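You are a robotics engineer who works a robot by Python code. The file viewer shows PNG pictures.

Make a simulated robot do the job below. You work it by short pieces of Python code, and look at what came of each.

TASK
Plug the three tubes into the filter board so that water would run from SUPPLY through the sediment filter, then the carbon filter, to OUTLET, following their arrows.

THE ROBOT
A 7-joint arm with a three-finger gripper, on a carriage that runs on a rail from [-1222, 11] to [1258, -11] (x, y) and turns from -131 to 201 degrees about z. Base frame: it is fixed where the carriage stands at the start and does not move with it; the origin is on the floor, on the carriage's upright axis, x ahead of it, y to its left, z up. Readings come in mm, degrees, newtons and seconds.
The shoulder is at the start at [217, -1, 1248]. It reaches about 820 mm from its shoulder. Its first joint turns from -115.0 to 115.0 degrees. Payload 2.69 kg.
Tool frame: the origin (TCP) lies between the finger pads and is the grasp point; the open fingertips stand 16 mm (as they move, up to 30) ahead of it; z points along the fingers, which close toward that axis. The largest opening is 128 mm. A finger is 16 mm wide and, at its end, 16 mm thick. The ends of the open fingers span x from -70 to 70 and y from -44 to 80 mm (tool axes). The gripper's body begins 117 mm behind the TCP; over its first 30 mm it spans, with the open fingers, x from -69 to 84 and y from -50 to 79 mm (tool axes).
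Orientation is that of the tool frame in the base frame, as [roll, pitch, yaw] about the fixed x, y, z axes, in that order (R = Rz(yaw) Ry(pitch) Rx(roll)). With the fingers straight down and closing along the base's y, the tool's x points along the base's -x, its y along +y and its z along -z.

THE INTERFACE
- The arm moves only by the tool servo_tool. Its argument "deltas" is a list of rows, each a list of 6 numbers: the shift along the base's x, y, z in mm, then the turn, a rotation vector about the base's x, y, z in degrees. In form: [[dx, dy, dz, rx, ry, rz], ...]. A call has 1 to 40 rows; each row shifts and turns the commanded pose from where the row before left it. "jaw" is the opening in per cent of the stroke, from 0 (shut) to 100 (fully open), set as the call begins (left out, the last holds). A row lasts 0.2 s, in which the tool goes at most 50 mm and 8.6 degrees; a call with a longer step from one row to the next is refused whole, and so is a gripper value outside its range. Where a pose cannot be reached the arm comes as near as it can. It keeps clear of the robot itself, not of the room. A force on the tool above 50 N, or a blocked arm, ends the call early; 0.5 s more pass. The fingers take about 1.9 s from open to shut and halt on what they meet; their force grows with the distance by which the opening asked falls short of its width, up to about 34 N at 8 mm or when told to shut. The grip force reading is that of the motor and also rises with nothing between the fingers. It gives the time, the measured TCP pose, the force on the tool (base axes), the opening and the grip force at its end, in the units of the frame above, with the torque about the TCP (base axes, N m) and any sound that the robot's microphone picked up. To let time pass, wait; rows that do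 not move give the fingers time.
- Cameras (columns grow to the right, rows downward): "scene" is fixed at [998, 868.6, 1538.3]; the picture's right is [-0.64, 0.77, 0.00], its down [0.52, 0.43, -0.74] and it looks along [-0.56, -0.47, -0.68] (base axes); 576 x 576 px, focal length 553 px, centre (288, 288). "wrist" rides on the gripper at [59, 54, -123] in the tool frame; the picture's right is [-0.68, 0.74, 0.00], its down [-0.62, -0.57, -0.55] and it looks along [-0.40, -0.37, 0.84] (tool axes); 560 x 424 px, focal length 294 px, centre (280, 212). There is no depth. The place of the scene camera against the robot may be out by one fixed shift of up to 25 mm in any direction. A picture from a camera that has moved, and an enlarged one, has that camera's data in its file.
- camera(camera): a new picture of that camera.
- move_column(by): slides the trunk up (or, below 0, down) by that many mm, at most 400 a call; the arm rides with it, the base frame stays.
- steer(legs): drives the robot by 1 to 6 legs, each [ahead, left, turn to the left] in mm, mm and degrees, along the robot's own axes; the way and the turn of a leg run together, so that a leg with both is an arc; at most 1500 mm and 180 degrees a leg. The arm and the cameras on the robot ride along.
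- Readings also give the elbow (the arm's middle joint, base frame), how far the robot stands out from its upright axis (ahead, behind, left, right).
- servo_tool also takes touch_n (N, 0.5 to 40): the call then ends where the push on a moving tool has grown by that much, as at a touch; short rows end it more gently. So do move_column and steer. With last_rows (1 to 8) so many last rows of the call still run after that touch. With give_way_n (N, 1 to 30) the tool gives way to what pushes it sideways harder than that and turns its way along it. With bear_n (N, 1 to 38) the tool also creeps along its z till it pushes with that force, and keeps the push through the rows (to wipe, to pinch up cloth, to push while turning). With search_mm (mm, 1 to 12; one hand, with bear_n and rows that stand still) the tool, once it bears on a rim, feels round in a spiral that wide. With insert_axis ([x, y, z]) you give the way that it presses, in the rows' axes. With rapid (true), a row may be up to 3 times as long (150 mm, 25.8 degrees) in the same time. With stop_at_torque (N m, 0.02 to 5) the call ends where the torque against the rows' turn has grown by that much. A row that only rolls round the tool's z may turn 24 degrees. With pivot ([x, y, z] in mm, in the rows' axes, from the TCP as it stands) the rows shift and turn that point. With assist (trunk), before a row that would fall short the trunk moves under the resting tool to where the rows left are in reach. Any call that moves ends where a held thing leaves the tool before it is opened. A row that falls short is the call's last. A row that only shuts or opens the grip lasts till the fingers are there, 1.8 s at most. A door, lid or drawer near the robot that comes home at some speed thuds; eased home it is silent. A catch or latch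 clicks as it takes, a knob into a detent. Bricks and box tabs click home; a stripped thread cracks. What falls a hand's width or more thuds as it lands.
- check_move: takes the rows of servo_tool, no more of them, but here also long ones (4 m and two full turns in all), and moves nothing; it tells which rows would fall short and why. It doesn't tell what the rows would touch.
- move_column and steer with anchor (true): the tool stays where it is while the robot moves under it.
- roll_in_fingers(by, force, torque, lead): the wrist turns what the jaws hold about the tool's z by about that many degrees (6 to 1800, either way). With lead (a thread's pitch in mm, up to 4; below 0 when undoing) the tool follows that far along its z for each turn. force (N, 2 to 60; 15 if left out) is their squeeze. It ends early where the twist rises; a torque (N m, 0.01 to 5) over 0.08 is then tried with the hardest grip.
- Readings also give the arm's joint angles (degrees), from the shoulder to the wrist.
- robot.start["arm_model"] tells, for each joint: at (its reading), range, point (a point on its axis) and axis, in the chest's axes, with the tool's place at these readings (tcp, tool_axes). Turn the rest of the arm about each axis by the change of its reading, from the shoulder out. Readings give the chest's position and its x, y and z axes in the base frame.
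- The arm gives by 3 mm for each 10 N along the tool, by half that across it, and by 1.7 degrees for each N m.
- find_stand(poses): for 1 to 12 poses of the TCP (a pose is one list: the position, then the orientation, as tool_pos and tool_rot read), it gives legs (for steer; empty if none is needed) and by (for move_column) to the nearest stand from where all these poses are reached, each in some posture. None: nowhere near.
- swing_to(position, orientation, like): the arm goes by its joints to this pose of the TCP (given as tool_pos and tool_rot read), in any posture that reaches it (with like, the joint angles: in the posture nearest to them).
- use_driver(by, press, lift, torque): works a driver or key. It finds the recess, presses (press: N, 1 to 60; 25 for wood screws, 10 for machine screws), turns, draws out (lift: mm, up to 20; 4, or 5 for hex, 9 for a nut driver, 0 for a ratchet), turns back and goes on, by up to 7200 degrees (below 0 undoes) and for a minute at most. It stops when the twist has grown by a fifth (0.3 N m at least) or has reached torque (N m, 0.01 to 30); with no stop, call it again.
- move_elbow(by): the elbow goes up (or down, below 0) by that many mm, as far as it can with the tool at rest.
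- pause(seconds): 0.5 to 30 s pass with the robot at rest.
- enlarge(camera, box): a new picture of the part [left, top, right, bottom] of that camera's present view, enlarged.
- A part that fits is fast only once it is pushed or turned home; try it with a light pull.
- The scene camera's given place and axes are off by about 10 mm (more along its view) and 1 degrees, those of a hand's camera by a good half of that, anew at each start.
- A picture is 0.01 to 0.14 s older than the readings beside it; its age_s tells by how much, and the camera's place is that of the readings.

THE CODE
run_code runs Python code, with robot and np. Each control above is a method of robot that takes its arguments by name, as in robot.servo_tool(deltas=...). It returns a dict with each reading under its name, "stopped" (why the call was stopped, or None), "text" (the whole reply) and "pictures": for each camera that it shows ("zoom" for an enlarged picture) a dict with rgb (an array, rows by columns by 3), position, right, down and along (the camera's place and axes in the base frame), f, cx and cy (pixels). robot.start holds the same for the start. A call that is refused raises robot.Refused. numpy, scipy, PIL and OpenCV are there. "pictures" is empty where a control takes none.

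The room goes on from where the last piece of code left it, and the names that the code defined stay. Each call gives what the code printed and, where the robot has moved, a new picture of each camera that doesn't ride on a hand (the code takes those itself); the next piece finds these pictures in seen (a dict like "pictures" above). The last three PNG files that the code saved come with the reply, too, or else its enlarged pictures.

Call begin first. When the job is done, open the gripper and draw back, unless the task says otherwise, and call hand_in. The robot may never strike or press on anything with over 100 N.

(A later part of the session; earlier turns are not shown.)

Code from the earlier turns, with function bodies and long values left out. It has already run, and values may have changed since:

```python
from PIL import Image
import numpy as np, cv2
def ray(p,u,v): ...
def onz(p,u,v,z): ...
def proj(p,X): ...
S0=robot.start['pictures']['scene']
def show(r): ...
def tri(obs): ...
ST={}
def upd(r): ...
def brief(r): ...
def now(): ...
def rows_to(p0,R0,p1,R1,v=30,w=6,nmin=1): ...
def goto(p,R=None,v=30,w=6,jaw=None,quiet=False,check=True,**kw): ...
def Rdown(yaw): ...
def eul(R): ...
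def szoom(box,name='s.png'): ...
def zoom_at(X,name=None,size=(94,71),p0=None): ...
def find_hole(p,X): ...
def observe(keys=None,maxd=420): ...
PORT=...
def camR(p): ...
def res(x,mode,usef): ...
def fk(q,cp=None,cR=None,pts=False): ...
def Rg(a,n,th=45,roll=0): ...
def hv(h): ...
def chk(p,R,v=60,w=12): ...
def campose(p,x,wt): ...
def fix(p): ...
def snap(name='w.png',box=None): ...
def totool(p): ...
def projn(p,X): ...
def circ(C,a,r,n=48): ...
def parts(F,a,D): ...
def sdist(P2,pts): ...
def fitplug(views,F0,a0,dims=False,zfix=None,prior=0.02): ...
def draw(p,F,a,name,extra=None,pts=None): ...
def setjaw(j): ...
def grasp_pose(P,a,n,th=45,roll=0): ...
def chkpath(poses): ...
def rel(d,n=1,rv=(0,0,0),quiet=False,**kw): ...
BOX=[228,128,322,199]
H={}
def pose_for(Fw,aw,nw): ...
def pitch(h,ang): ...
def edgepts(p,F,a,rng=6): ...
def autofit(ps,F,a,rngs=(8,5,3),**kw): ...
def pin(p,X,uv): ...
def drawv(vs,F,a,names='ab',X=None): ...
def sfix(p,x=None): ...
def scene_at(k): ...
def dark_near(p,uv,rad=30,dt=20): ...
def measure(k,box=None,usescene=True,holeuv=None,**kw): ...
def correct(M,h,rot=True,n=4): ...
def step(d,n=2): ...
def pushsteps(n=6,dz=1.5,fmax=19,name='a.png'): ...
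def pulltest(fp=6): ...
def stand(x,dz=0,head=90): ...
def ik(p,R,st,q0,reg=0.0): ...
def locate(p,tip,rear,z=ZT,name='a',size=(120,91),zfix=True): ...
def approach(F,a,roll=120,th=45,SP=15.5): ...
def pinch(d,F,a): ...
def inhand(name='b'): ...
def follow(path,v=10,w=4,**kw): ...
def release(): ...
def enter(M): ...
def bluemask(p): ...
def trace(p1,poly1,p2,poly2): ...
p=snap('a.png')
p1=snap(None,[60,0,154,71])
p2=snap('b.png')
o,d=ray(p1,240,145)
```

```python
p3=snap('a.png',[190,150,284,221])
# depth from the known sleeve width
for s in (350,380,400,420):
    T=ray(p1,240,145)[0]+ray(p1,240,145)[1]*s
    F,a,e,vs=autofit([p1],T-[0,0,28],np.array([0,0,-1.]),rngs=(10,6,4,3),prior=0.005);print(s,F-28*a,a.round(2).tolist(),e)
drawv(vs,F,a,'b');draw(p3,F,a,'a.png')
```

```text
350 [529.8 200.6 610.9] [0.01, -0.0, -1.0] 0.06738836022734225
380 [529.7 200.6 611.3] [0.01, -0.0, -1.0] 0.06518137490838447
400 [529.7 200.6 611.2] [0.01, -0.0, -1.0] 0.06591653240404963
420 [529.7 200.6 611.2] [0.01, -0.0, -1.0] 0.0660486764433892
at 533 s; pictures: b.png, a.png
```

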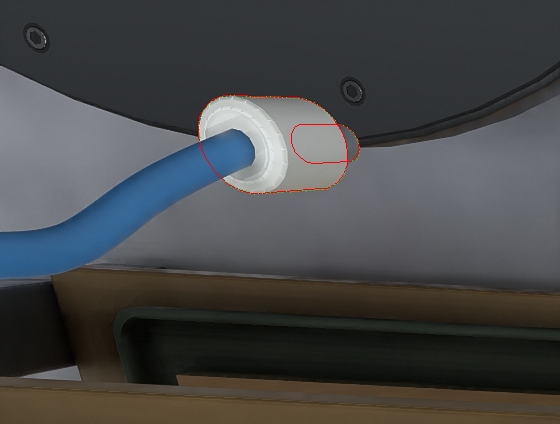

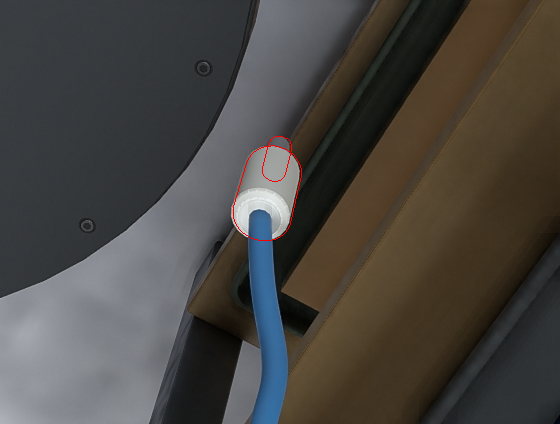

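```python
print('counter',[onz(sfix(S0),u,v,z).round() for u,v,z in[(155,222,100),(0,318,100),(205,8,900),(60,62,900)]])
print('shelf',tri([(p2,373,16),(p,337,84)]),tri([(p2,335,16),(p,320,60)]))
ZP=25.0
HP=np.array([529.7,200.6,611.2-12.5])
def gp_(P,h,roll,th=43): return grasp_pose(P,[0,0,-1],hv(h),th,roll)
def pathposes(roll,h0=-60,h1=-95):
    return [gp_(HP+70*hv(h0),h0,roll),gp_(HP,h0,roll),gp_([515,150,720],h0-5,roll),gp_([500,130,850],h0-15,roll),gp_([490,250,900],h1+10,roll),gp_([490,400,930],h1,roll),gp_(PORT['carbL']+[0,0,15],h1,roll)]
for roll in(0,120):
  for x,head,dz in[(1000,160,-150),(1050,170,-150)]:
    st=stand(x,dz,head)
    for q0 in([20,20,70,100,-90,50,60],[20,20,70,100,60,-50,-20]):
        q=np.array(q0,float);print('roll',roll,x,head,dz)
        for P in pathposes(roll):
            q,e=ik(*P,st,q);print('    ',q.round(),round(e,1),fk(q,*st,pts=True)[2][3].round())
```

```text
counter [array([-115., -800.,  100.]), array([ 609., -779.,  100.]), array([-429., -705.,  900.]), array([ 185., -665.,  900.])]
shelf (array([208.8, 294.8, 329.9]), [np.float64(0.49893259192212464), np.float64(0.4989325919222329)]) (array([213.4, 275.6,  29.3]), [np.float64(5.328489481713696), np.float64(5.328489481713768)])
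roll 0 1000 160 -150
     [  17.  -83.   99.  107. -115.   49.  115.] 0.0 [ 624.  -95. 1041.]
     [  40.  -90.   97.   96. -117.   52.   94.] 0.0 [ 623.    7. 1051.]
     [ 31. -88.  72. 113. -97.  49.  85.] 0.0 [ 616.  -36. 1172.]
     [ 24. -80.  49. 115. -71.  59.  54.] 0.0 [ 636.  -19. 1281.]
     [ 34. -70.  42. 111. -73.  63.  39.] 0.0 [ 641.   76. 1308.]
     [ 35. -48.  41. 101. -75.  63.  24.] 0.0 [ 639.  166. 1311.]
     [ 39. -38.  52.  91. -80.  54.  22.] 0.0 [ 631.  233. 1269.]
roll 0 1000 160 -150
     [-16. -34. 105. 118.  72. -67. -17.] 0.0 [ 556. -114. 1009.]
     [  1. -40. 102. 113.  70. -69. -30.] 0.0 [ 537.  -19. 1027.]
     [  8. -61.  73. 127.  90. -51. -47.] 0.0 [ 566.  -70. 1168.]
     [ -2. -48.  45. 132. 122. -51. -81.] 0.0 [ 597.  -53. 1298.]
     [  7. -36.  36. 127. 125. -54. -99.] 0.0 [ 608.   52. 1330.]
     [  -9.   13.   37.  112.  119.  -49. -124.] 0.0 [ 608.  124. 1329.]
     [   7.    5.   48.  100.  113.  -44. -128.] 0.0 [ 603.  210. 1284.]
roll 0 1050 170 -150
     [  34.  -81.   97.   97. -111.   50.   97.] 0.0 [ 654.  -59. 1050.]
     [  50.  -84.   97.   87. -113.   51.   82.] 0.0 [ 656.   23. 1050.]
     [ 38. -78.  73. 106. -97.  50.  75.] 0.0 [ 640.  -25. 1169.]
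     [ 29. -68.  51. 109. -74.  60.  48.] 0.0 [ 655.  -21. 1273.]
     [ 34. -56.  45. 104. -74.  63.  34.] 0.0 [ 656.   66. 1299.]
     [ 30. -28.  45.  94. -75.  62.  18.] 0.0 [ 648.  149. 1298.]
     [ 33. -19.  56.  81. -77.  54.  13.] 0.0 [ 642.  215. 1250.]
roll 0 1050 170 -150
     [ -4. -28. 101. 113.  72. -66. -31.] 0.0 [ 579.  -82. 1029.]
     [  9. -30.  99. 107.  69. -65. -43.] 0.0 [ 569.    2. 1041.]
     [ 12. -46.  73. 122.  88. -53. -56.] 0.0 [ 585.  -54. 1172.]
     [ -4. -25.  46. 127. 115. -51. -87.] 0.0 [ 617.  -56. 1294.]
     [ -20.   20.   40.  118.  113.  -49. -111.] 0.0 [ 630.   14. 1318.]
     [   5.    6.   43.   98.  130.  -54. -132.] 0.0 [ 634.  123. 1306.]
     [  20.   -1.   55.   83.  127.  -50. -140.] 0.0 [ 632.  203. 1255.]
roll 120 1000 160 -150
     [  80. -135.  101.   63.  -82.   55.  172.] 4.4 [ 746.    8. 1030.]
     [  84. -128.  101.   62.  -92.   51.  172.] 0.0 [ 730.   55. 1029.]
     [  70. -122.   78.   82.  -79.   57.  168.] 0.0 [ 700.   15. 1145.]
     [  53. -108.   57.   90.  -67.   71.  154.] 0.0 [ 683.   12. 1244.]
     [ 58. -95.  51.  89. -69.  73. 145.] 0.0 [ 677.   90. 1273.]
     [ 61. -78.  51.  79. -71.  75. 130.] 0.0 [ 672.  177. 1270.]
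     [ 66. -71.  63.  65. -71.  67. 124.] 0.0 [ 672.  238. 1220.]
roll 120 1000 160 -150
     [  3. -66. 101. 113.  81. -54.  93.] 0.0 [ 598. -115. 1029.]
     [ 15. -61.  99. 109.  77. -60.  83.] 0.0 [ 566.  -20. 1038.]
     [ 16. -71.  73. 123.  96. -50.  65.] 0.0 [ 583.  -60. 1171.]
     [  5. -57.  46. 128. 127. -53.  36.] 0.0 [ 606.  -45. 1295.]
     [  9. -39.  37. 126. 127. -55.  21.] 0.0 [ 611.   54. 1329.]
     [-11.  16.  37. 112. 118. -48.  -4.] 0.0 [ 608.  122. 1328.]
     [ -7.  24.  50.  97. 111. -41. -13.] 0.0 [ 599.  195. 1278.]
roll 120 1050 170 -150
     [  82. -124.  102.   58.  -83.   55.  168.] 0.0 [ 766.   13. 1024.]
     [  87. -118.  105.   50.  -86.   52.  160.] 0.0 [ 760.   61. 1011.]
     [  75. -114.   81.   73.  -78.   59.  159.] 0.0 [ 724.   20. 1131.]
     [  60. -100.   61.   80.  -68.   74.  146.] 0.0 [ 705.   11. 1226.]
     [ 62. -87.  55.  79. -69.  76. 137.] 0.0 [ 694.   85. 1254.]
     [ 61. -67.  56.  68. -70.  78. 123.] 0.0 [ 683.  170. 1249.]
     [ 64. -57.  67.  55. -70.  70. 117.] 0.0 [ 680.  231. 1199.]
roll 120 1050 170 -150
     [  7. -46. 100. 110.  77. -60.  85.] 0.0 [ 598.  -86. 1036.]
     [ 20. -47.  98. 104.  74. -60.  73.] 0.0 [ 587.   -0. 1046.]
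     [ 23. -60.  72. 116.  96. -51.  56.] 0.0 [ 606.  -44. 1173.]
     [  1. -31.  46. 125. 118. -52.  32.] 0.0 [ 620.  -53. 1292.]
     [-16.  15.  39. 118. 114. -49.  10.] 0.0 [ 628.   17. 1319.]
     [ -9.  25.  44.  95. 128. -52. -18.] 0.0 [ 632.  106. 1300.]
     [  7.  16.  56.  82. 126. -47. -24.] 0.0 [ 627.  190. 1252.]
at 533 s; pictures: none, as the robot has not moved
```

```python
ok=follow([([340,240,1000],Rdown(-100))],v=20,jaw=25)
r=upd(robot.steer(legs=[[0,0,41.4]]));brief(r);print(r['robot x, y, heading'])
h=np.radians(r['robot x, y, heading'][2]);dx=np.array([1050-r['robot x, y, heading'][0],-3.2])
r=upd(robot.steer(legs=[[float(dx@[np.cos(h),np.sin(h)]),float(dx@[-np.sin(h),np.cos(h)]),0]]));brief(r);print(r['robot x, y, heading'],r['chest position'])
```

```text
t 535.0 pos [340.0, 239.1, 1002.4] rot [179.9, 0.1, -100.0] F [-0.1, -1.1, -0.3] M [0.01, 0.01, 0.01] gap 31.6 gf 0.1 stop None
   q [-59.9, 62.4, 15.7, 128.0, -10.8, 42.0, 35.6]
t 537.1 pos [269.2, -62.1, 1001.8] rot [180.0, 0.4, -58.1] F [-0.2, -0.6, -0.6] M [0.03, 0.05, 0.0] gap 31.6 gf 0.0 stop None
   q [-60.0, 62.5, 15.6, 128.2, -10.9, 41.7, 35.9]
[700.7, -8.8, 171.0]
t 539.8 pos [614.7, -65.6, 1002.7] rot [179.8, 0.1, -58.2] F [0.1, -0.4, 0.3] M [0.01, 0.0, 0.0] gap 31.6 gf 0.1 stop None
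   q [-59.9, 62.5, 15.6, 128.2, -10.7, 41.7, 35.5]
[1042.5, -9.3, 170.6] [1044.9, -10.2, 1182.8]
at 540 s; pictures: scene
```

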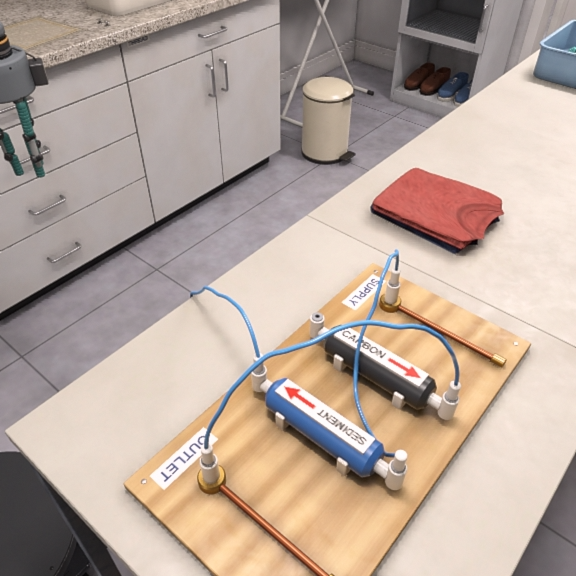

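```python
r=upd(robot.move_column(by=-60));brief(r)
st=(np.array(r['chest position']),np.array(r['chest axes']).T)
P=gp_([480,30,880],-65,120)
q,e=ik(*P,st,[0,-35,46,125,118,-52,32]);print(q.round(),e,P[0],eul(P[1]))
r=upd(robot.swing_to(position=list(map(float,P[0])),orientation=eul(P[1]),like=list(map(float,q))));brief(r)
pp=pathposes(120)
chkpath([gp_(HP+90*hv(-60)+[0,0,100],-60,120)]+pp)
```

```text
t 541.0 pos [614.3, -63.6, 942.4] rot [179.8, 0.1, -58.2] F [0.5, -0.1, 0.5] M [-0.02, 0.0, 0.02] gap 31.6 gf 0.1 stop None
   q [-60.7, 63.6, 16.2, 128.0, -10.6, 41.3, 35.4]
[-16. -22.  41. 127. 121. -53.  27.] 0.0010439115386784196 [490.    8.6 892.2] [155.00235858141994, 36.20157892482161, -103.28851104770402]
t 544.8 pos [490.4, 8.3, 891.9] rot [155.1, 36.1, -103.3] F [-0.1, -0.8, 0.6] M [0.03, 0.04, 0.01] gap 31.6 gf 0.2 stop None
   q [-18.1, -19.4, 40.6, 127.5, 119.3, -52.3, 26.9]
10 every row is in reach
at 545 s; pictures: scene
```

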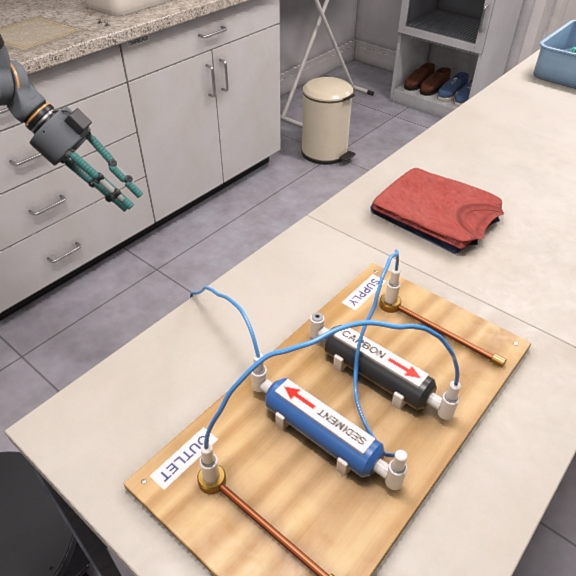

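```python
ok=follow([gp_(HP+100*hv(-60)+[0,0,100],-60,120),gp_(HP+70*hv(-60),-60,120)],v=20,jaw=35)
now();p=snap('w.png')
F=HP-[0,0,15.5];a=np.array([0,0,-1.])
pz=zoom_at(HP,None,size=(120,91),p0=p);draw(pz,F,a,'a.png');
```

```text
t 548.1 pos [591.2, 95.6, 709.8] rot [155.2, 36.3, -98.2] F [0.5, 0.9, 0.4] M [0.03, 0.01, -0.03] gap 45.0 gf 0.0 stop None
   q [5.0, -50.6, 82.4, 132.4, 78.0, -58.2, 93.2]
t 549.8 pos [574.1, 117.9, 611.7] rot [154.6, 36.3, -98.6] F [0.6, 0.2, 0.0] M [0.03, 0.0, 0.01] gap 45.0 gf 0.0 stop None
   q [6.9, -45.5, 100.9, 109.4, 77.5, -60.1, 86.7]
at 550 s; pictures: scene, w.png, a.png
```

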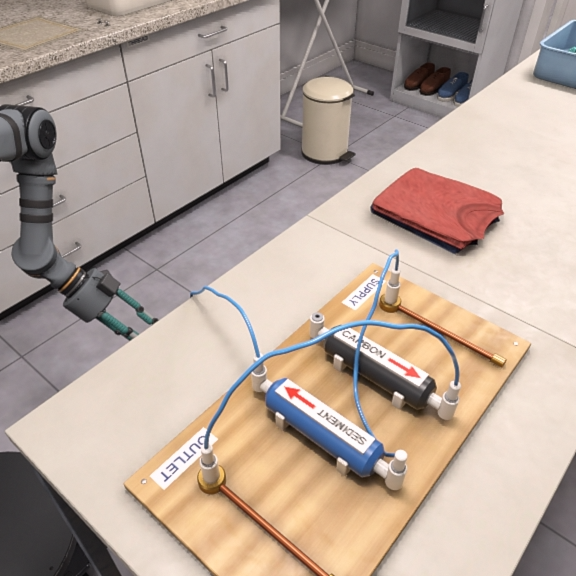

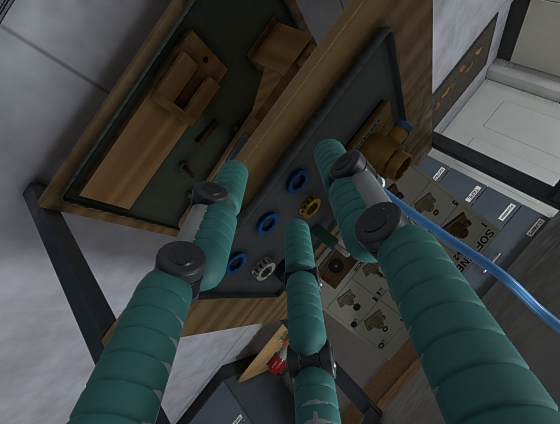

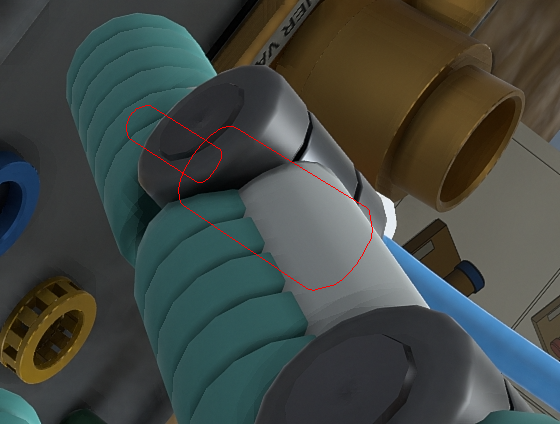

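```python
G=gp_(HP,-60,120)
ok=follow([(G[0]-G[1][:,2]*45+hv(-60)*10,G[1])],v=10,jaw=55)
now();p=snap('w.png')
pz1=zoom_at(HP,None,size=(120,91),p0=p);draw(pz1,F,a,'a.png');Image.fromarray(pz1['rgb']).save('b.png')
```

```text
t 551.7 pos [564.2, 144.6, 644.4] rot [154.9, 36.1, -98.1] F [1.1, 1.0, -0.6] M [0.02, 0.04, 0.01] gap 70.9 gf 0.0 stop None
   q [12.5, -45.0, 94.2, 116.4, 73.7, -63.4, 85.9]
at 552 s; pictures: scene, w.png, a.png, b.png
```

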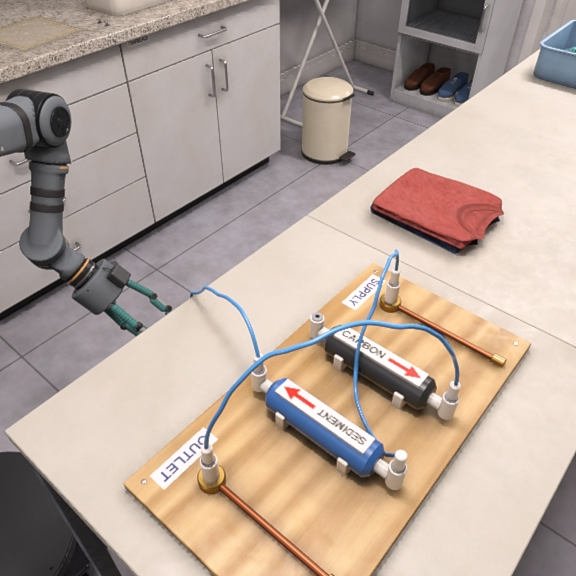

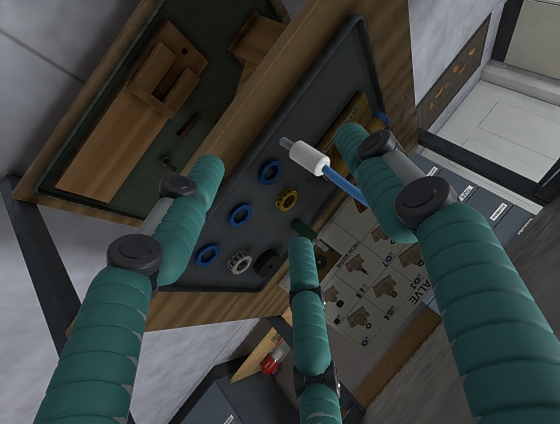

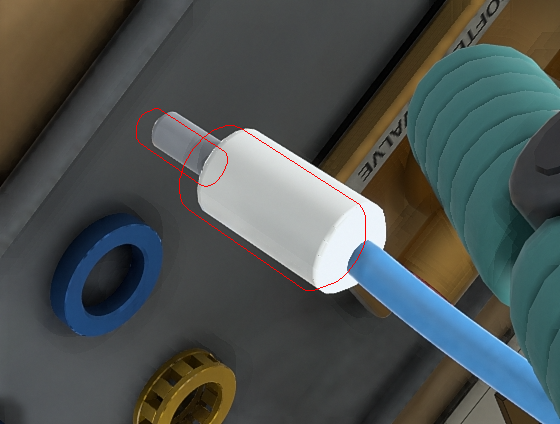

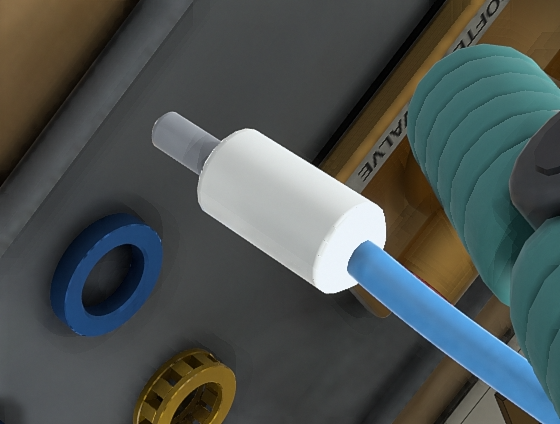

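```python
cl1={'s':[(247,128),(380,205),(386,235),(330,293),(200,207),(198,185),(215,147),(314,287)],'t':[(175,112),(220,141),(153,142),(196,173),(158,120)]}
F1,a1,_,e=fitplug([(pz1,cl1)],F,a,prior=0.01);print(F1,a1.round(3).tolist(),e)
G2=gp_(F1+[0,0,15.5],-85,120)
ok=follow([(G2[0]-G2[1][:,2]*40,G2[1])],v=8,w=4)
now();pz2=zoom_at(F1+[0,0,8],None,size=(120,91))
F2,a2,e,vs=autofit([pz2],F1,a1,rngs=(12,8,5,3),prior=0.02);print(F2,a2.round(3).tolist(),e)
F3,a3,e,vs=autofit([pz1,pz2],F2,a2,rngs=(8,5,3),prior=0.01);print(F3,a3.round(3).tolist(),e);drawv(vs,F3,a3)
```

```text
[528.6 200.2 586.4] [0.01, 0.011, -1.0] 0.07044596931613635
t 554.1 pos [531.9, 149.7, 642.8] rot [155.1, 36.2, -123.3] F [-0.6, 0.7, 0.6] M [-0.03, 0.0, -0.03] gap 70.9 gf 0.0 stop None
   q [-0.2, -21.9, 90.7, 96.8, 103.0, -49.3, 53.9]
[527.7 200.9 585.6] [0.01, 0.001, -1.0] 0.052332159670191405
[528.3 202.4 584.7] [0.009, -0.011, -1.0] 0.12802141017123675
at 555 s; pictures: scene, a.png, b.png
```

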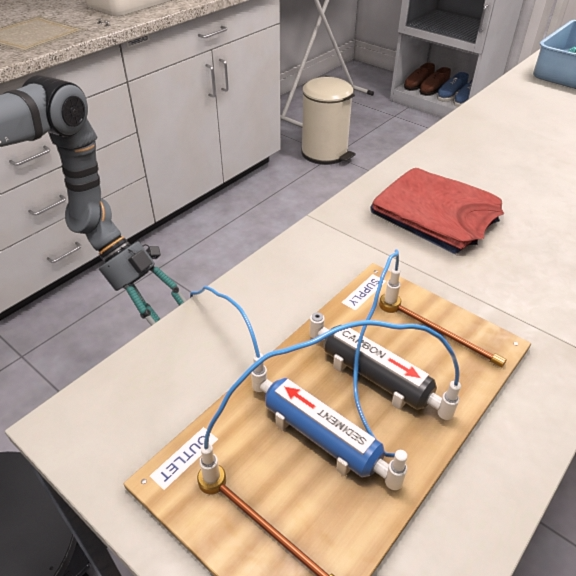

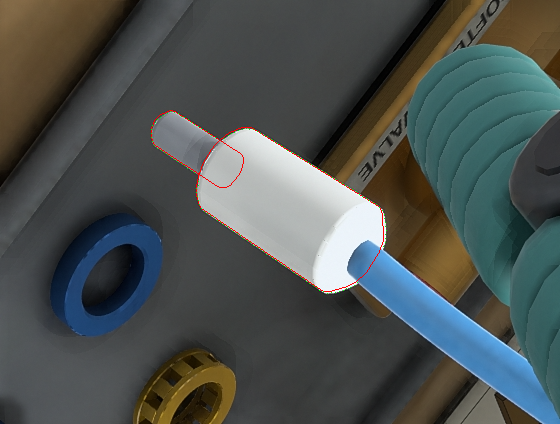

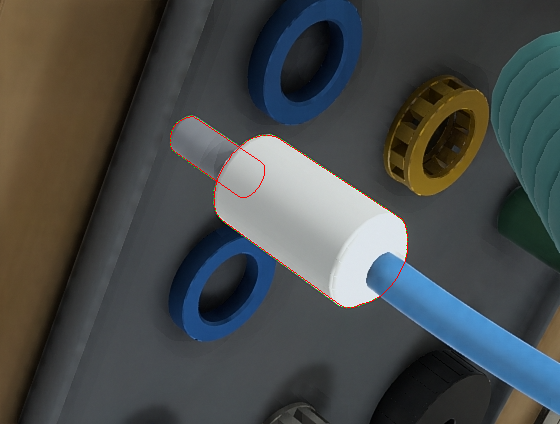

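```python
F=(F1+F2+F3)/3;a=np.array([0,0,-1.])
G=gp_(F+[0,0,15.5],-85,120)
r=setjaw(32);q=snap(None);ST['p']=q['tp']
goto(G[0]-G[1][:,2]*8,G[1],v=4,w=3,touch_n=4);now()
BOX2=[222,122,342,213]
pz=snap(None,BOX2);F4,a4,e,vs=autofit([pz],F,a,rngs=(12,8,5,3),prior=0.05);print(F4,a4.round(3).tolist(),e);drawv(vs,F4,a4,'a')
G=gp_(F4+[0,0,15.5],-85,120);d=G[0]-pz['tp'];print(d)
rel(d,6);now()
pz=snap(None,BOX2);F5,a5,e,vs=autofit([pz],F4,a,rngs=(12,8,5,3),prior=0.05);print(F5,a5.round(3).tolist(),e);drawv(vs,F5,a5,'b')
G=gp_(F5+[0,0,15.5],-85,120);d=G[0]-pz['tp'];print(d)
```

```text
t 558.1 pos [532.1, 172.6, 617.5] rot [155.1, 36.2, -123.3] F [0.1, -0.5, 0.0] M [0.0, 0.07, 0.0] gap 40.8 gf 0.0 stop None
   q [1.8, -20.4, 95.7, 91.2, 100.3, -49.8, 53.1]
[527.8 200.9 585.2] [0.009, -0.001, -1.0] 0.07012396549082307
[-1.4  5.  -5.8]
t 560.0 pos [530.8, 177.7, 613.9] rot [155.1, 36.2, -123.3] F [-0.7, 0.9, -0.6] M [-0.02, 0.02, 0.01] gap 40.8 gf 0.0 stop None
   q [2.1, -19.9, 96.8, 89.7, 99.9, -49.9, 52.5]
[527.6 201.1 586. ] [0.007, -0.003, -1.0] 0.06501553926740508
[-0.3  0.3 -0.3]
at 561 s; pictures: scene, a.png, b.png
```

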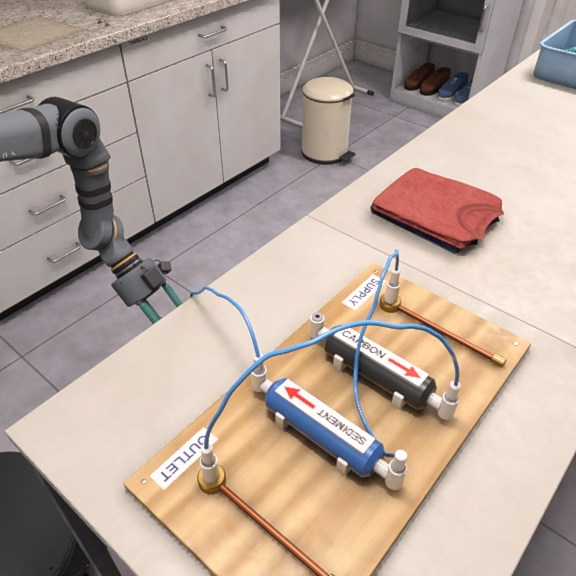

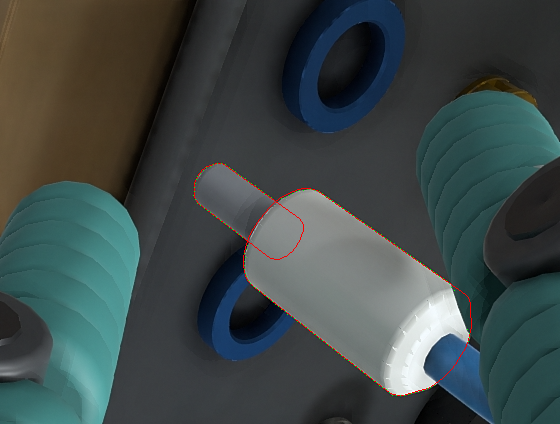

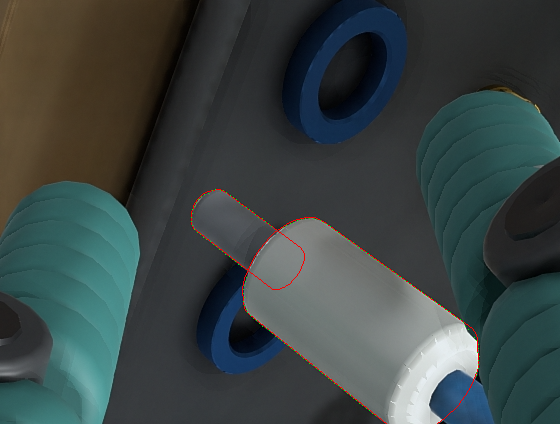

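```python
r=setjaw(18);print(r['finger_gap']);snap('c.png',BOX)
r=setjaw(0);brief(r)
p=snap(None,BOX);F6,a6,e,vs=autofit([p],F5,a,rngs=(14,8,5,3),prior=0.1);drawv(vs,F6,a6,'a')
H['F']=p['tR'].T@(F6-p['tp']);H['a']=p['tR'].T@a6;H['n']=p['tR'].T@hv(-85);print(F6,a6.round(3).tolist(),H['F'],np.round(H['a'],3).tolist(),e)
```

```text
22.8
t 563.1 pos [530.7, 177.6, 614.1] rot [155.1, 36.2, -123.3] F [1.3, 0.2, -0.2] M [0.02, -0.03, -0.02] gap 19.0 gf 33.8 stop None
   q [2.1, -19.9, 96.8, 89.8, 99.9, -49.9, 52.6]
[528.4 201.  585.5] [0.009, -0.005, -1.0] [ 1.5 -1.3 37. ] [0.59, -0.349, 0.728] 0.05615814526958798
at 563 s; pictures: scene, c.png, a.png
```

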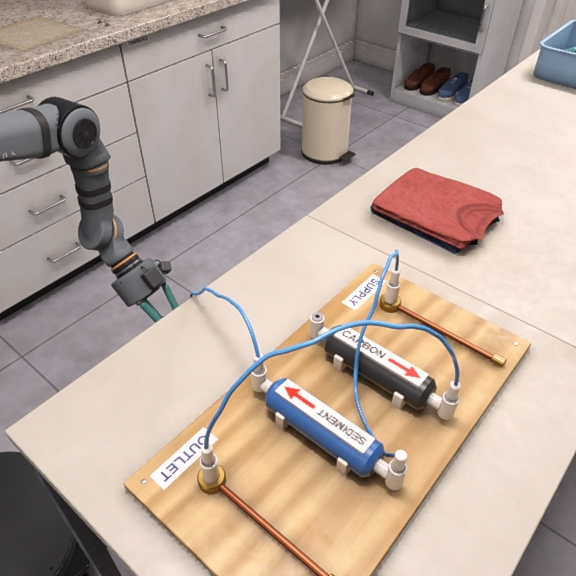

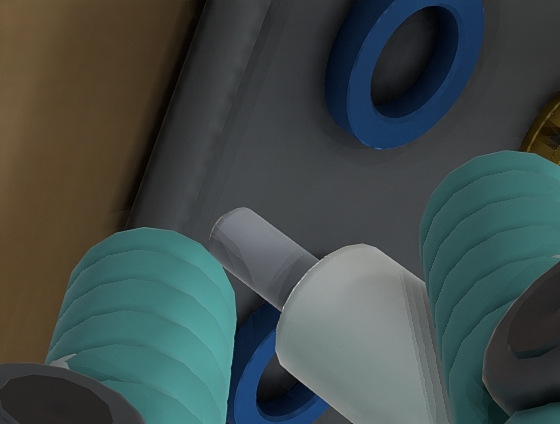

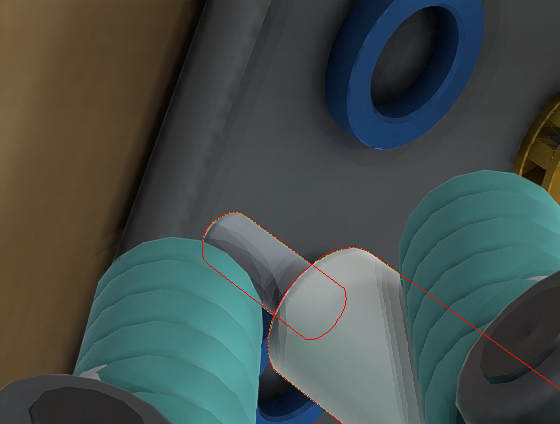

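```python
path=[pose_for([520,160,660],*pitch(-85,90)),pose_for([495,130,760],*pitch(-85,90)),pose_for([460,150,850],*pitch(-85,90)),pose_for([430,280,860],*pitch(-85,90)),pose_for([440,400,910],*pitch(-85,90)),pose_for(PORT['carbL']+[0,0,35],*pitch(-85,90)),pose_for(PORT['carbL']+[0,0,-6],*pitch(-85,90))]
chkpath(path)
ok=follow(path[:3],v=8)
inhand();snap('c.png');
```

```text
7 every row is in reach
t 565.7 pos [522.0, 134.4, 686.5] rot [154.8, 36.2, -123.5] F [-0.1, -0.2, -0.7] M [0.0, -0.01, 0.01] gap 19.0 gf 34.1 stop None
   q [-2.4, -21.0, 82.4, 103.4, 105.9, -49.6, 51.8]
t 568.9 pos [496.8, 108.7, 789.1] rot [154.1, 36.3, -124.0] F [0.3, 0.8, -0.5] M [0.01, 0.01, 0.02] gap 19.0 gf 34.2 stop None
   q [-8.2, -16.3, 63.1, 112.2, 118.1, -51.8, 37.9]
t 571.8 pos [462.1, 123.9, 878.9] rot [154.1, 36.2, -123.9] F [-0.7, -0.1, 0.7] M [-0.04, 0.0, 0.0] gap 19.0 gf 33.7 stop None
   q [-10.1, -9.6, 48.6, 110.2, 130.2, -57.2, 17.6]
at 572 s; pictures: scene, b.png, c.png
```

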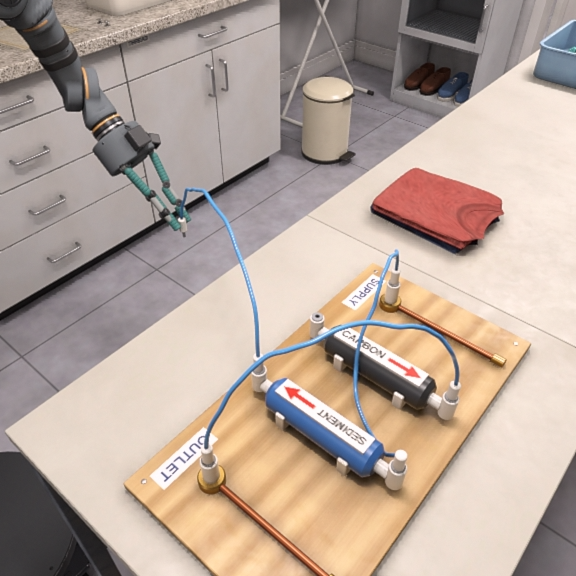

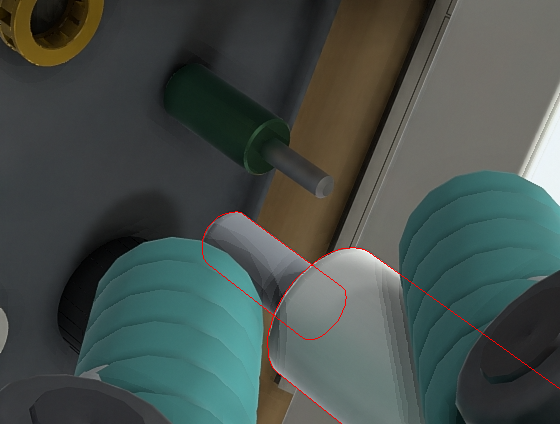

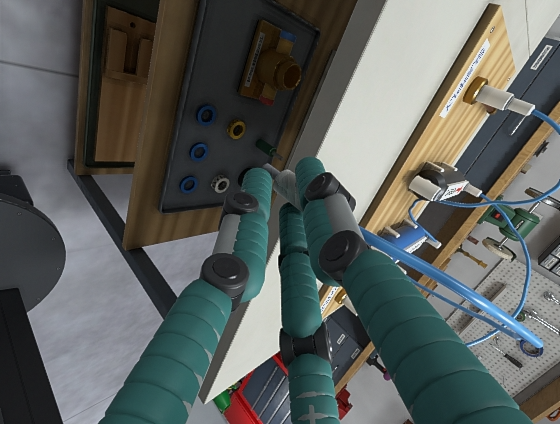

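```python
ok=follow(path[3:5],v=8)
inhand();snap('c.png');
```

```text
t 576.1 pos [430.5, 257.3, 889.3] rot [154.8, 35.9, -123.6] F [0.3, 0.4, -0.6] M [-0.03, -0.03, 0.0] gap 19.0 gf 33.9 stop None
   q [0.3, -3.4, 50.0, 101.2, 123.2, -52.6, 2.6]
t 579.9 pos [443.6, 375.3, 938.0] rot [154.2, 36.1, -123.8] F [0.0, -0.5, 0.1] M [-0.04, 0.03, -0.04] gap 19.0 gf 33.6 stop None
   q [12.2, -2.9, 44.7, 96.9, 123.2, -48.9, -14.5]
at 580 s; pictures: scene, b.png, c.png
```

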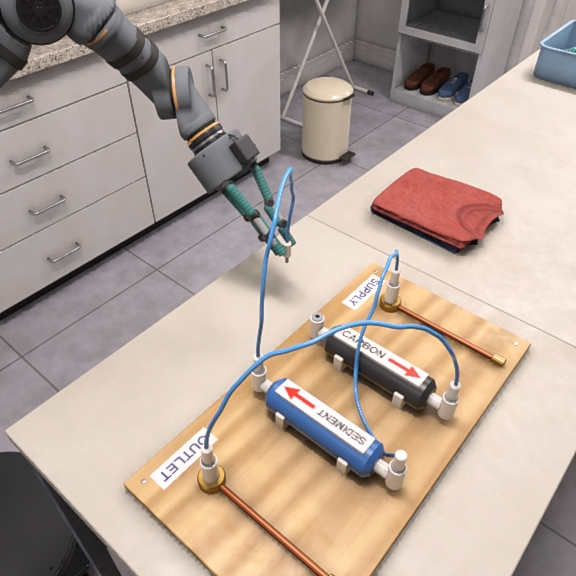

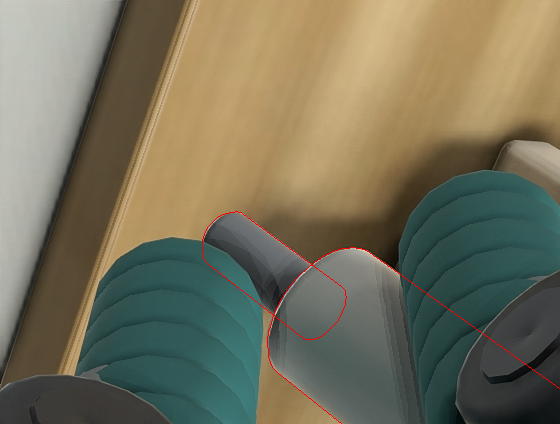

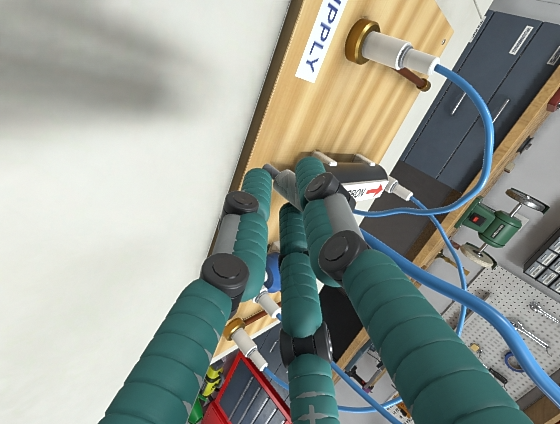

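```python
k='carbL'
ok=follow([pose_for(PORT[k]+[-5,-15,42],*pitch(-85,90)),pose_for(PORT[k]+[0,0,32],*pitch(-85,90))],v=8)
if ok: M=measure(k)
```

```text
t 583.3 pos [487.4, 466.7, 942.3] rot [154.2, 36.2, -123.8] F [-0.8, 0.0, 0.0] M [-0.01, -0.02, 0.01] gap 19.0 gf 34.1 stop None
   q [20.4, 0.3, 43.6, 97.8, 114.9, -40.9, -20.4]
t 584.3 pos [494.9, 482.1, 932.9] rot [154.8, 36.2, -123.4] F [0.1, -0.3, -1.2] M [0.04, 0.02, 0.01] gap 19.0 gf 32.9 stop None
   q [21.8, 0.8, 45.4, 96.7, 113.2, -39.5, -20.9]
hole (array([137.3, 162. ]), array([22.1, 33.3]))
shift [ 0.6 -0.3  0. ] tip [0.19, -1.35, 15.85] axis [0.001, -0.007, -1.0] e 0.11 Ft [ 1.7 -1.2 36.8] [0.594, -0.348, 0.726]
at 585 s; pictures: scene, a.png, b.png
```

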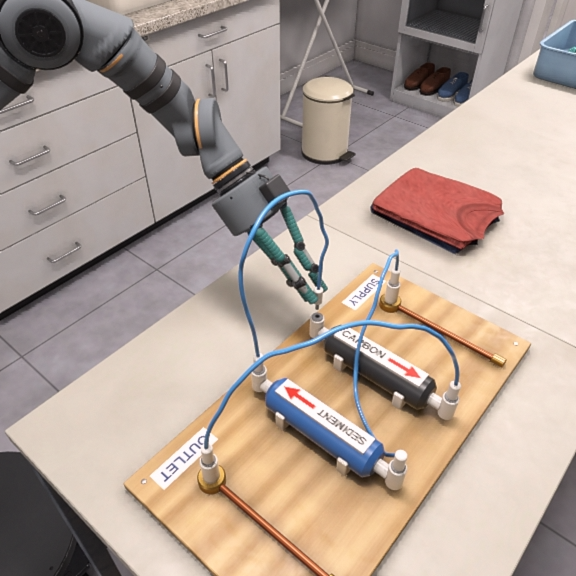

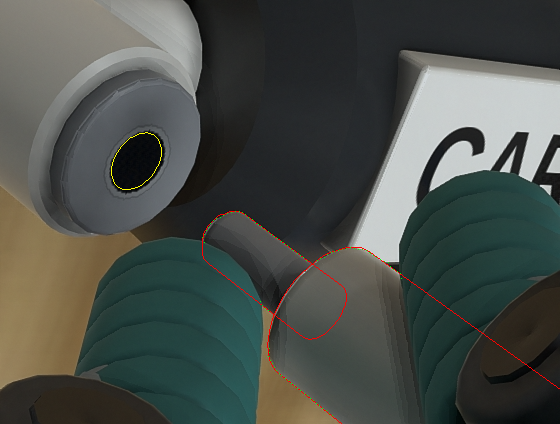

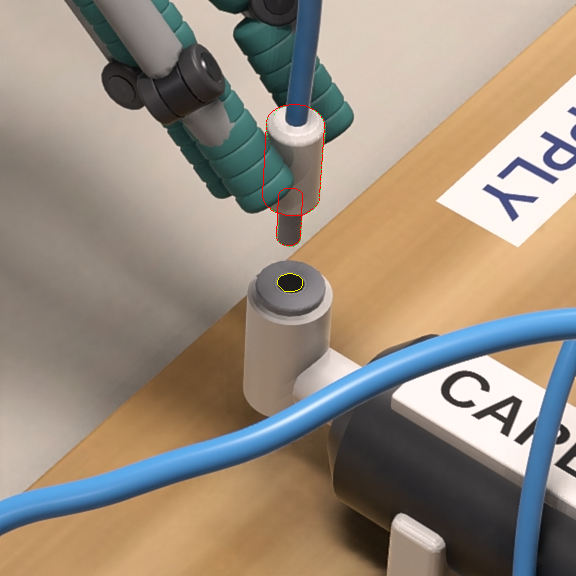

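```python
correct(M,7)
M=measure(k)
```

```text
t 585.9 pos [495.1, 484.3, 921.3] rot [154.4, 36.8, -124.2] F [-0.1, -0.3, -0.3] M [-0.02, 0.03, -0.01] gap 19.0 gf 34.0 stop None
   q [21.6, 0.9, 47.1, 96.5, 110.4, -40.0, -17.2]
hole (array([173.7, 195.5]), array([21.8, 34.7]))
shift [ 0.2 -0.6 -0.6] tip [0.95, 1.31, 6.74] axis [0.007, 0.011, -1.0] e 0.1 Ft [ 1.9 -0.9 36. ] [0.588, -0.349, 0.729]
at 586 s; pictures: scene, a.png, b.png
```

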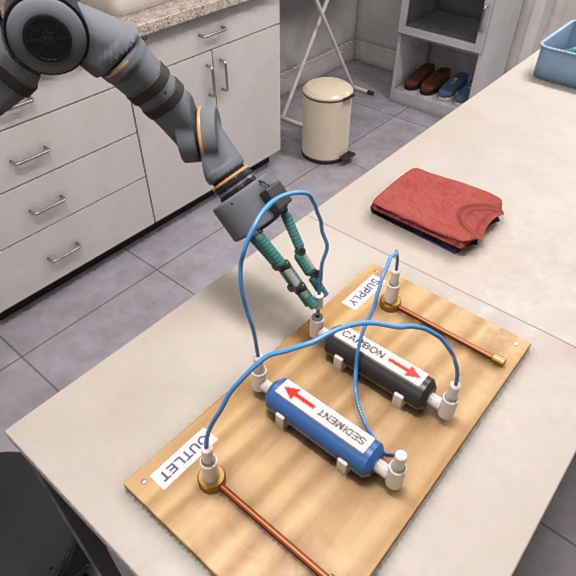

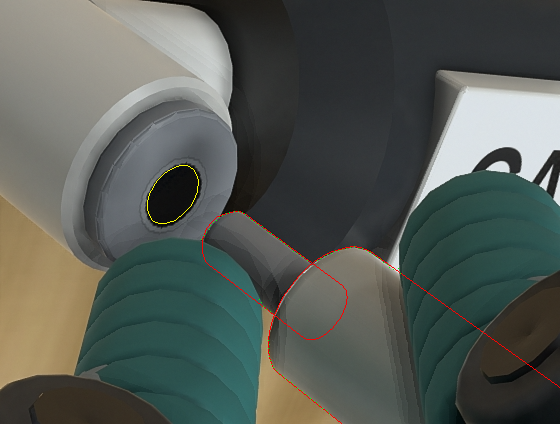

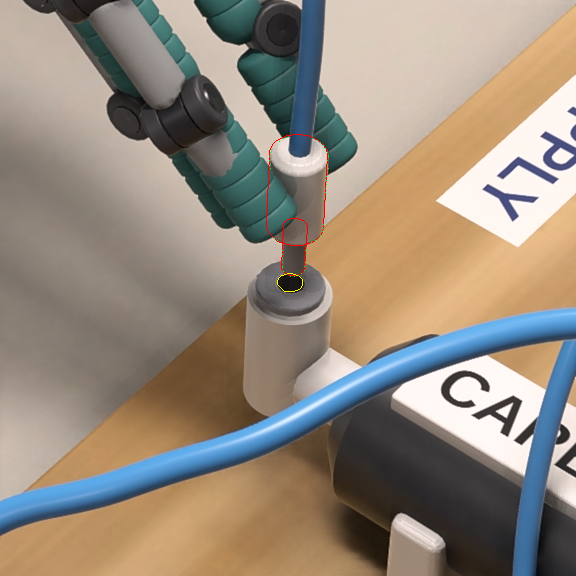

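```python
rel([-0.8,-1.1,0],2,quiet=True)
M=measure(k)
if np.linalg.norm(M['tip'][:2])<0.9: enter(M)
```

```text
hole (array([176.6, 205.9]), array([21.5, 34.3]))
shift [-0.6  0.2 -0. ] tip [-0.22, 0.47, 6.66] axis [0.007, 0.013, -1.0] e 0.12 Ft [ 1.9 -1.  36.1] [0.587, -0.349, 0.731]
[493.2 481.  918.6]
t 591.9 pos [493.8, 480.7, 913.8] rot [154.4, 36.9, -124.1] F [0.3, 1.1, 1.0] M [0.09, 0.0, 0.01] gap 19.0 gf 34.0 stop stopped in row 10: the force on the tool changed by as much as was asked; the commanded pose now lies on the row's line, as far along as the tool got
   q [21.3, 0.8, 48.4, 96.5, 108.8, -40.1, -14.8]
   ! stopped in row 10: the force on the tool changed by as much as was asked; the commanded pose now lies on the row's line, as far along as the tool got
[-0.04, 1.03, 0.69] [493.7, 480.6, 913.9]
at 592 s; pictures: scene, b.png, a.png, c.png
```

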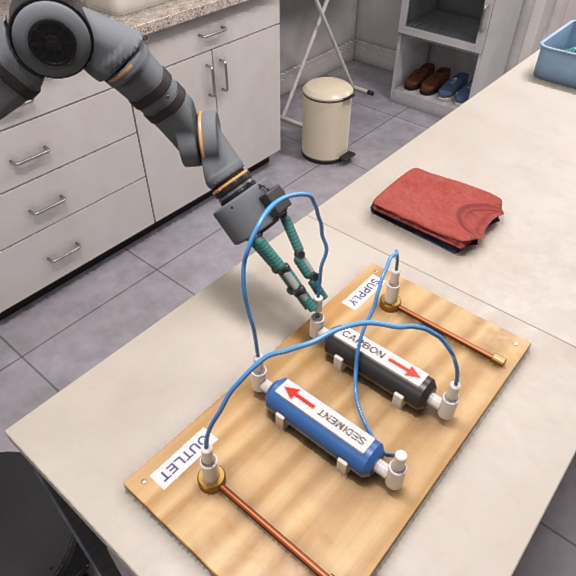

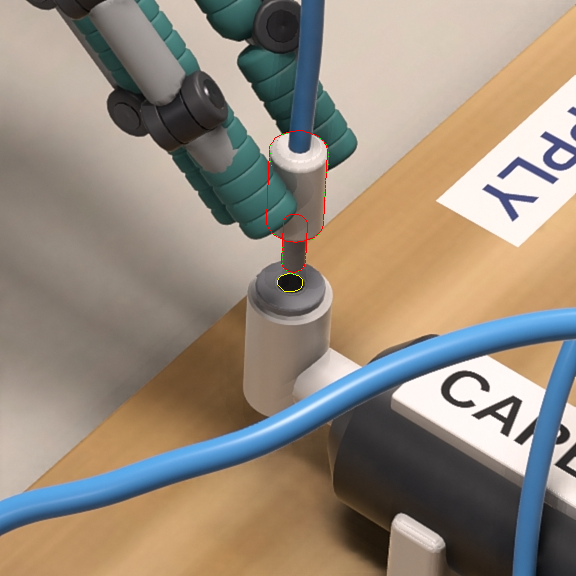

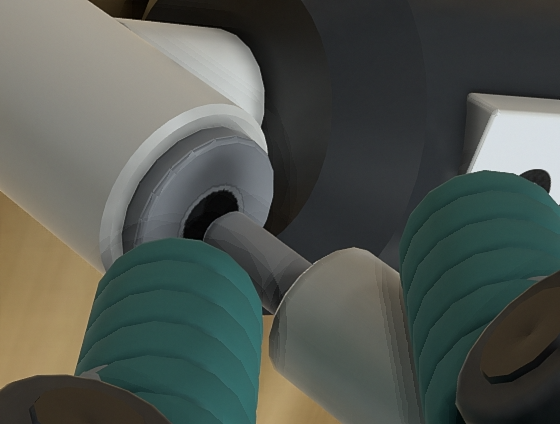

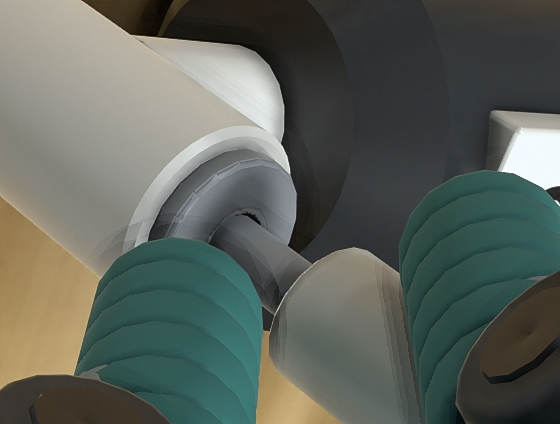

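```python
step([0,0.5,0])
pushsteps(6,1.5,10)
szoom([269,269,365,365],'b.png');
```

```text
[493.7, 480.6, 913.9] F [0.69, 0.8, 2.69] M [0.14, -0.04, -0.04] gap 19.0 []
[493.7, 480.7, 913.5] F [1.14, 1.82, 4.06] M [0.16, -0.06, -0.03] gap 19.0 []
[493.9, 482.0, 911.2] F [1.51, 1.97, 2.26] M [0.15, -0.07, -0.05] gap 19.0 []
[493.9, 481.9, 910.7] F [1.9, 2.03, 3.46] M [0.21, -0.09, -0.06] gap 19.0 []
[494.3, 481.5, 909.8] F [1.96, 1.84, 5.06] M [0.2, -0.08, -0.02] gap 19.0 []
[494.5, 481.2, 906.2] F [1.62, 2.29, 3.31] M [0.16, -0.04, -0.08] gap 19.0 []
[493.7, 481.8, 905.9] F [1.42, 1.66, 5.72] M [0.18, -0.1, -0.07] gap 19.0 []
at 600 s; pictures: scene, a.png, b.png
```

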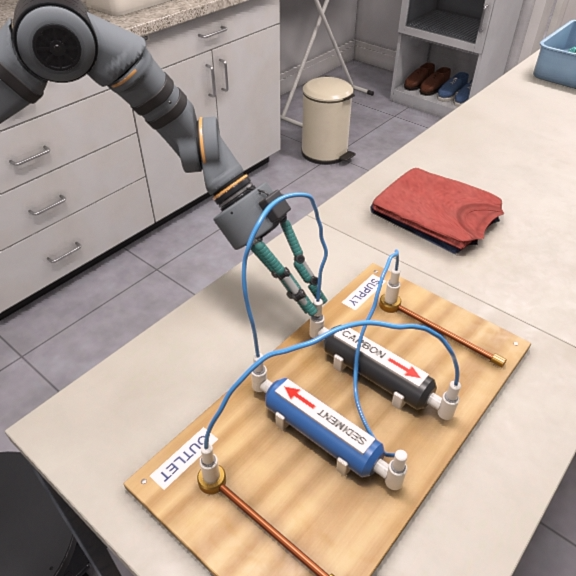

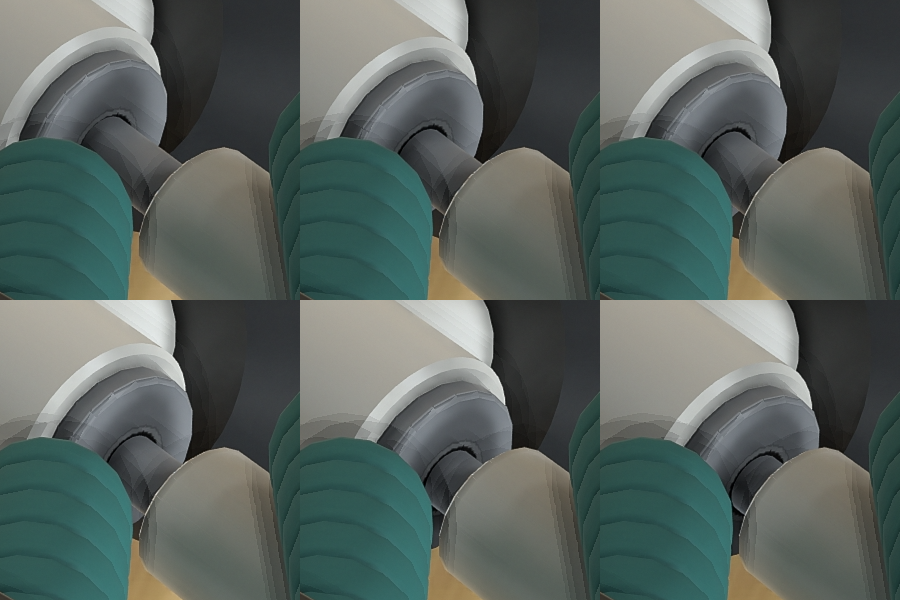

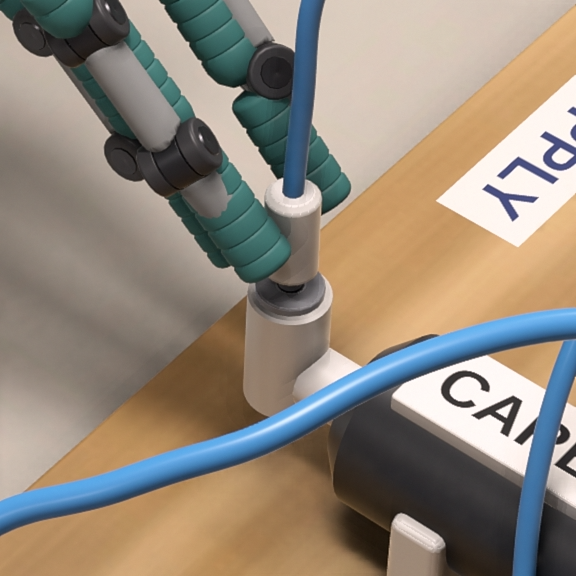

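```python
step([0.5,0.5,0])
pushsteps(10,1.5,17)
szoom([269,269,365,365],'b.png');
```

```text
[493.9, 481.8, 905.9] F [0.19, 2.33, 4.07] M [0.24, -0.02, 0.04] gap 19.0 []
[493.7, 481.7, 905.7] F [1.68, 1.36, 6.48] M [0.2, -0.08, -0.05] gap 19.0 []
[493.5, 481.2, 904.0] F [1.5, 0.8, 7.3] M [0.21, -0.04, -0.03] gap 19.0 []
[494.6, 481.8, 905.4] F [1.19, 0.65, 9.51] M [0.26, -0.03, -0.04] gap 19.0 []
[494.6, 481.8, 904.9] F [1.07, 0.8, 11.66] M [0.31, -0.05, -0.05] gap 19.0 []
[494.5, 481.6, 903.4] F [1.6, 0.7, 13.98] M [0.3, -0.08, -0.07] gap 19.0 []
[493.5, 482.7, 898.8] F [2.92, -0.45, 10.4] M [0.18, -0.09, -0.03] gap 19.0 ['heard: snap']
[493.6, 482.5, 898.7] F [1.9, 0.27, 12.72] M [0.22, -0.03, -0.04] gap 19.0 []
[493.6, 482.5, 898.6] F [2.35, 0.29, 14.45] M [0.3, -0.03, -0.06] gap 19.0 []
[493.6, 482.5, 898.5] F [3.43, -1.29, 18.39] M [0.32, -0.07, -0.09] gap 19.0 []
at 611 s; pictures: scene, a.png, b.png
```

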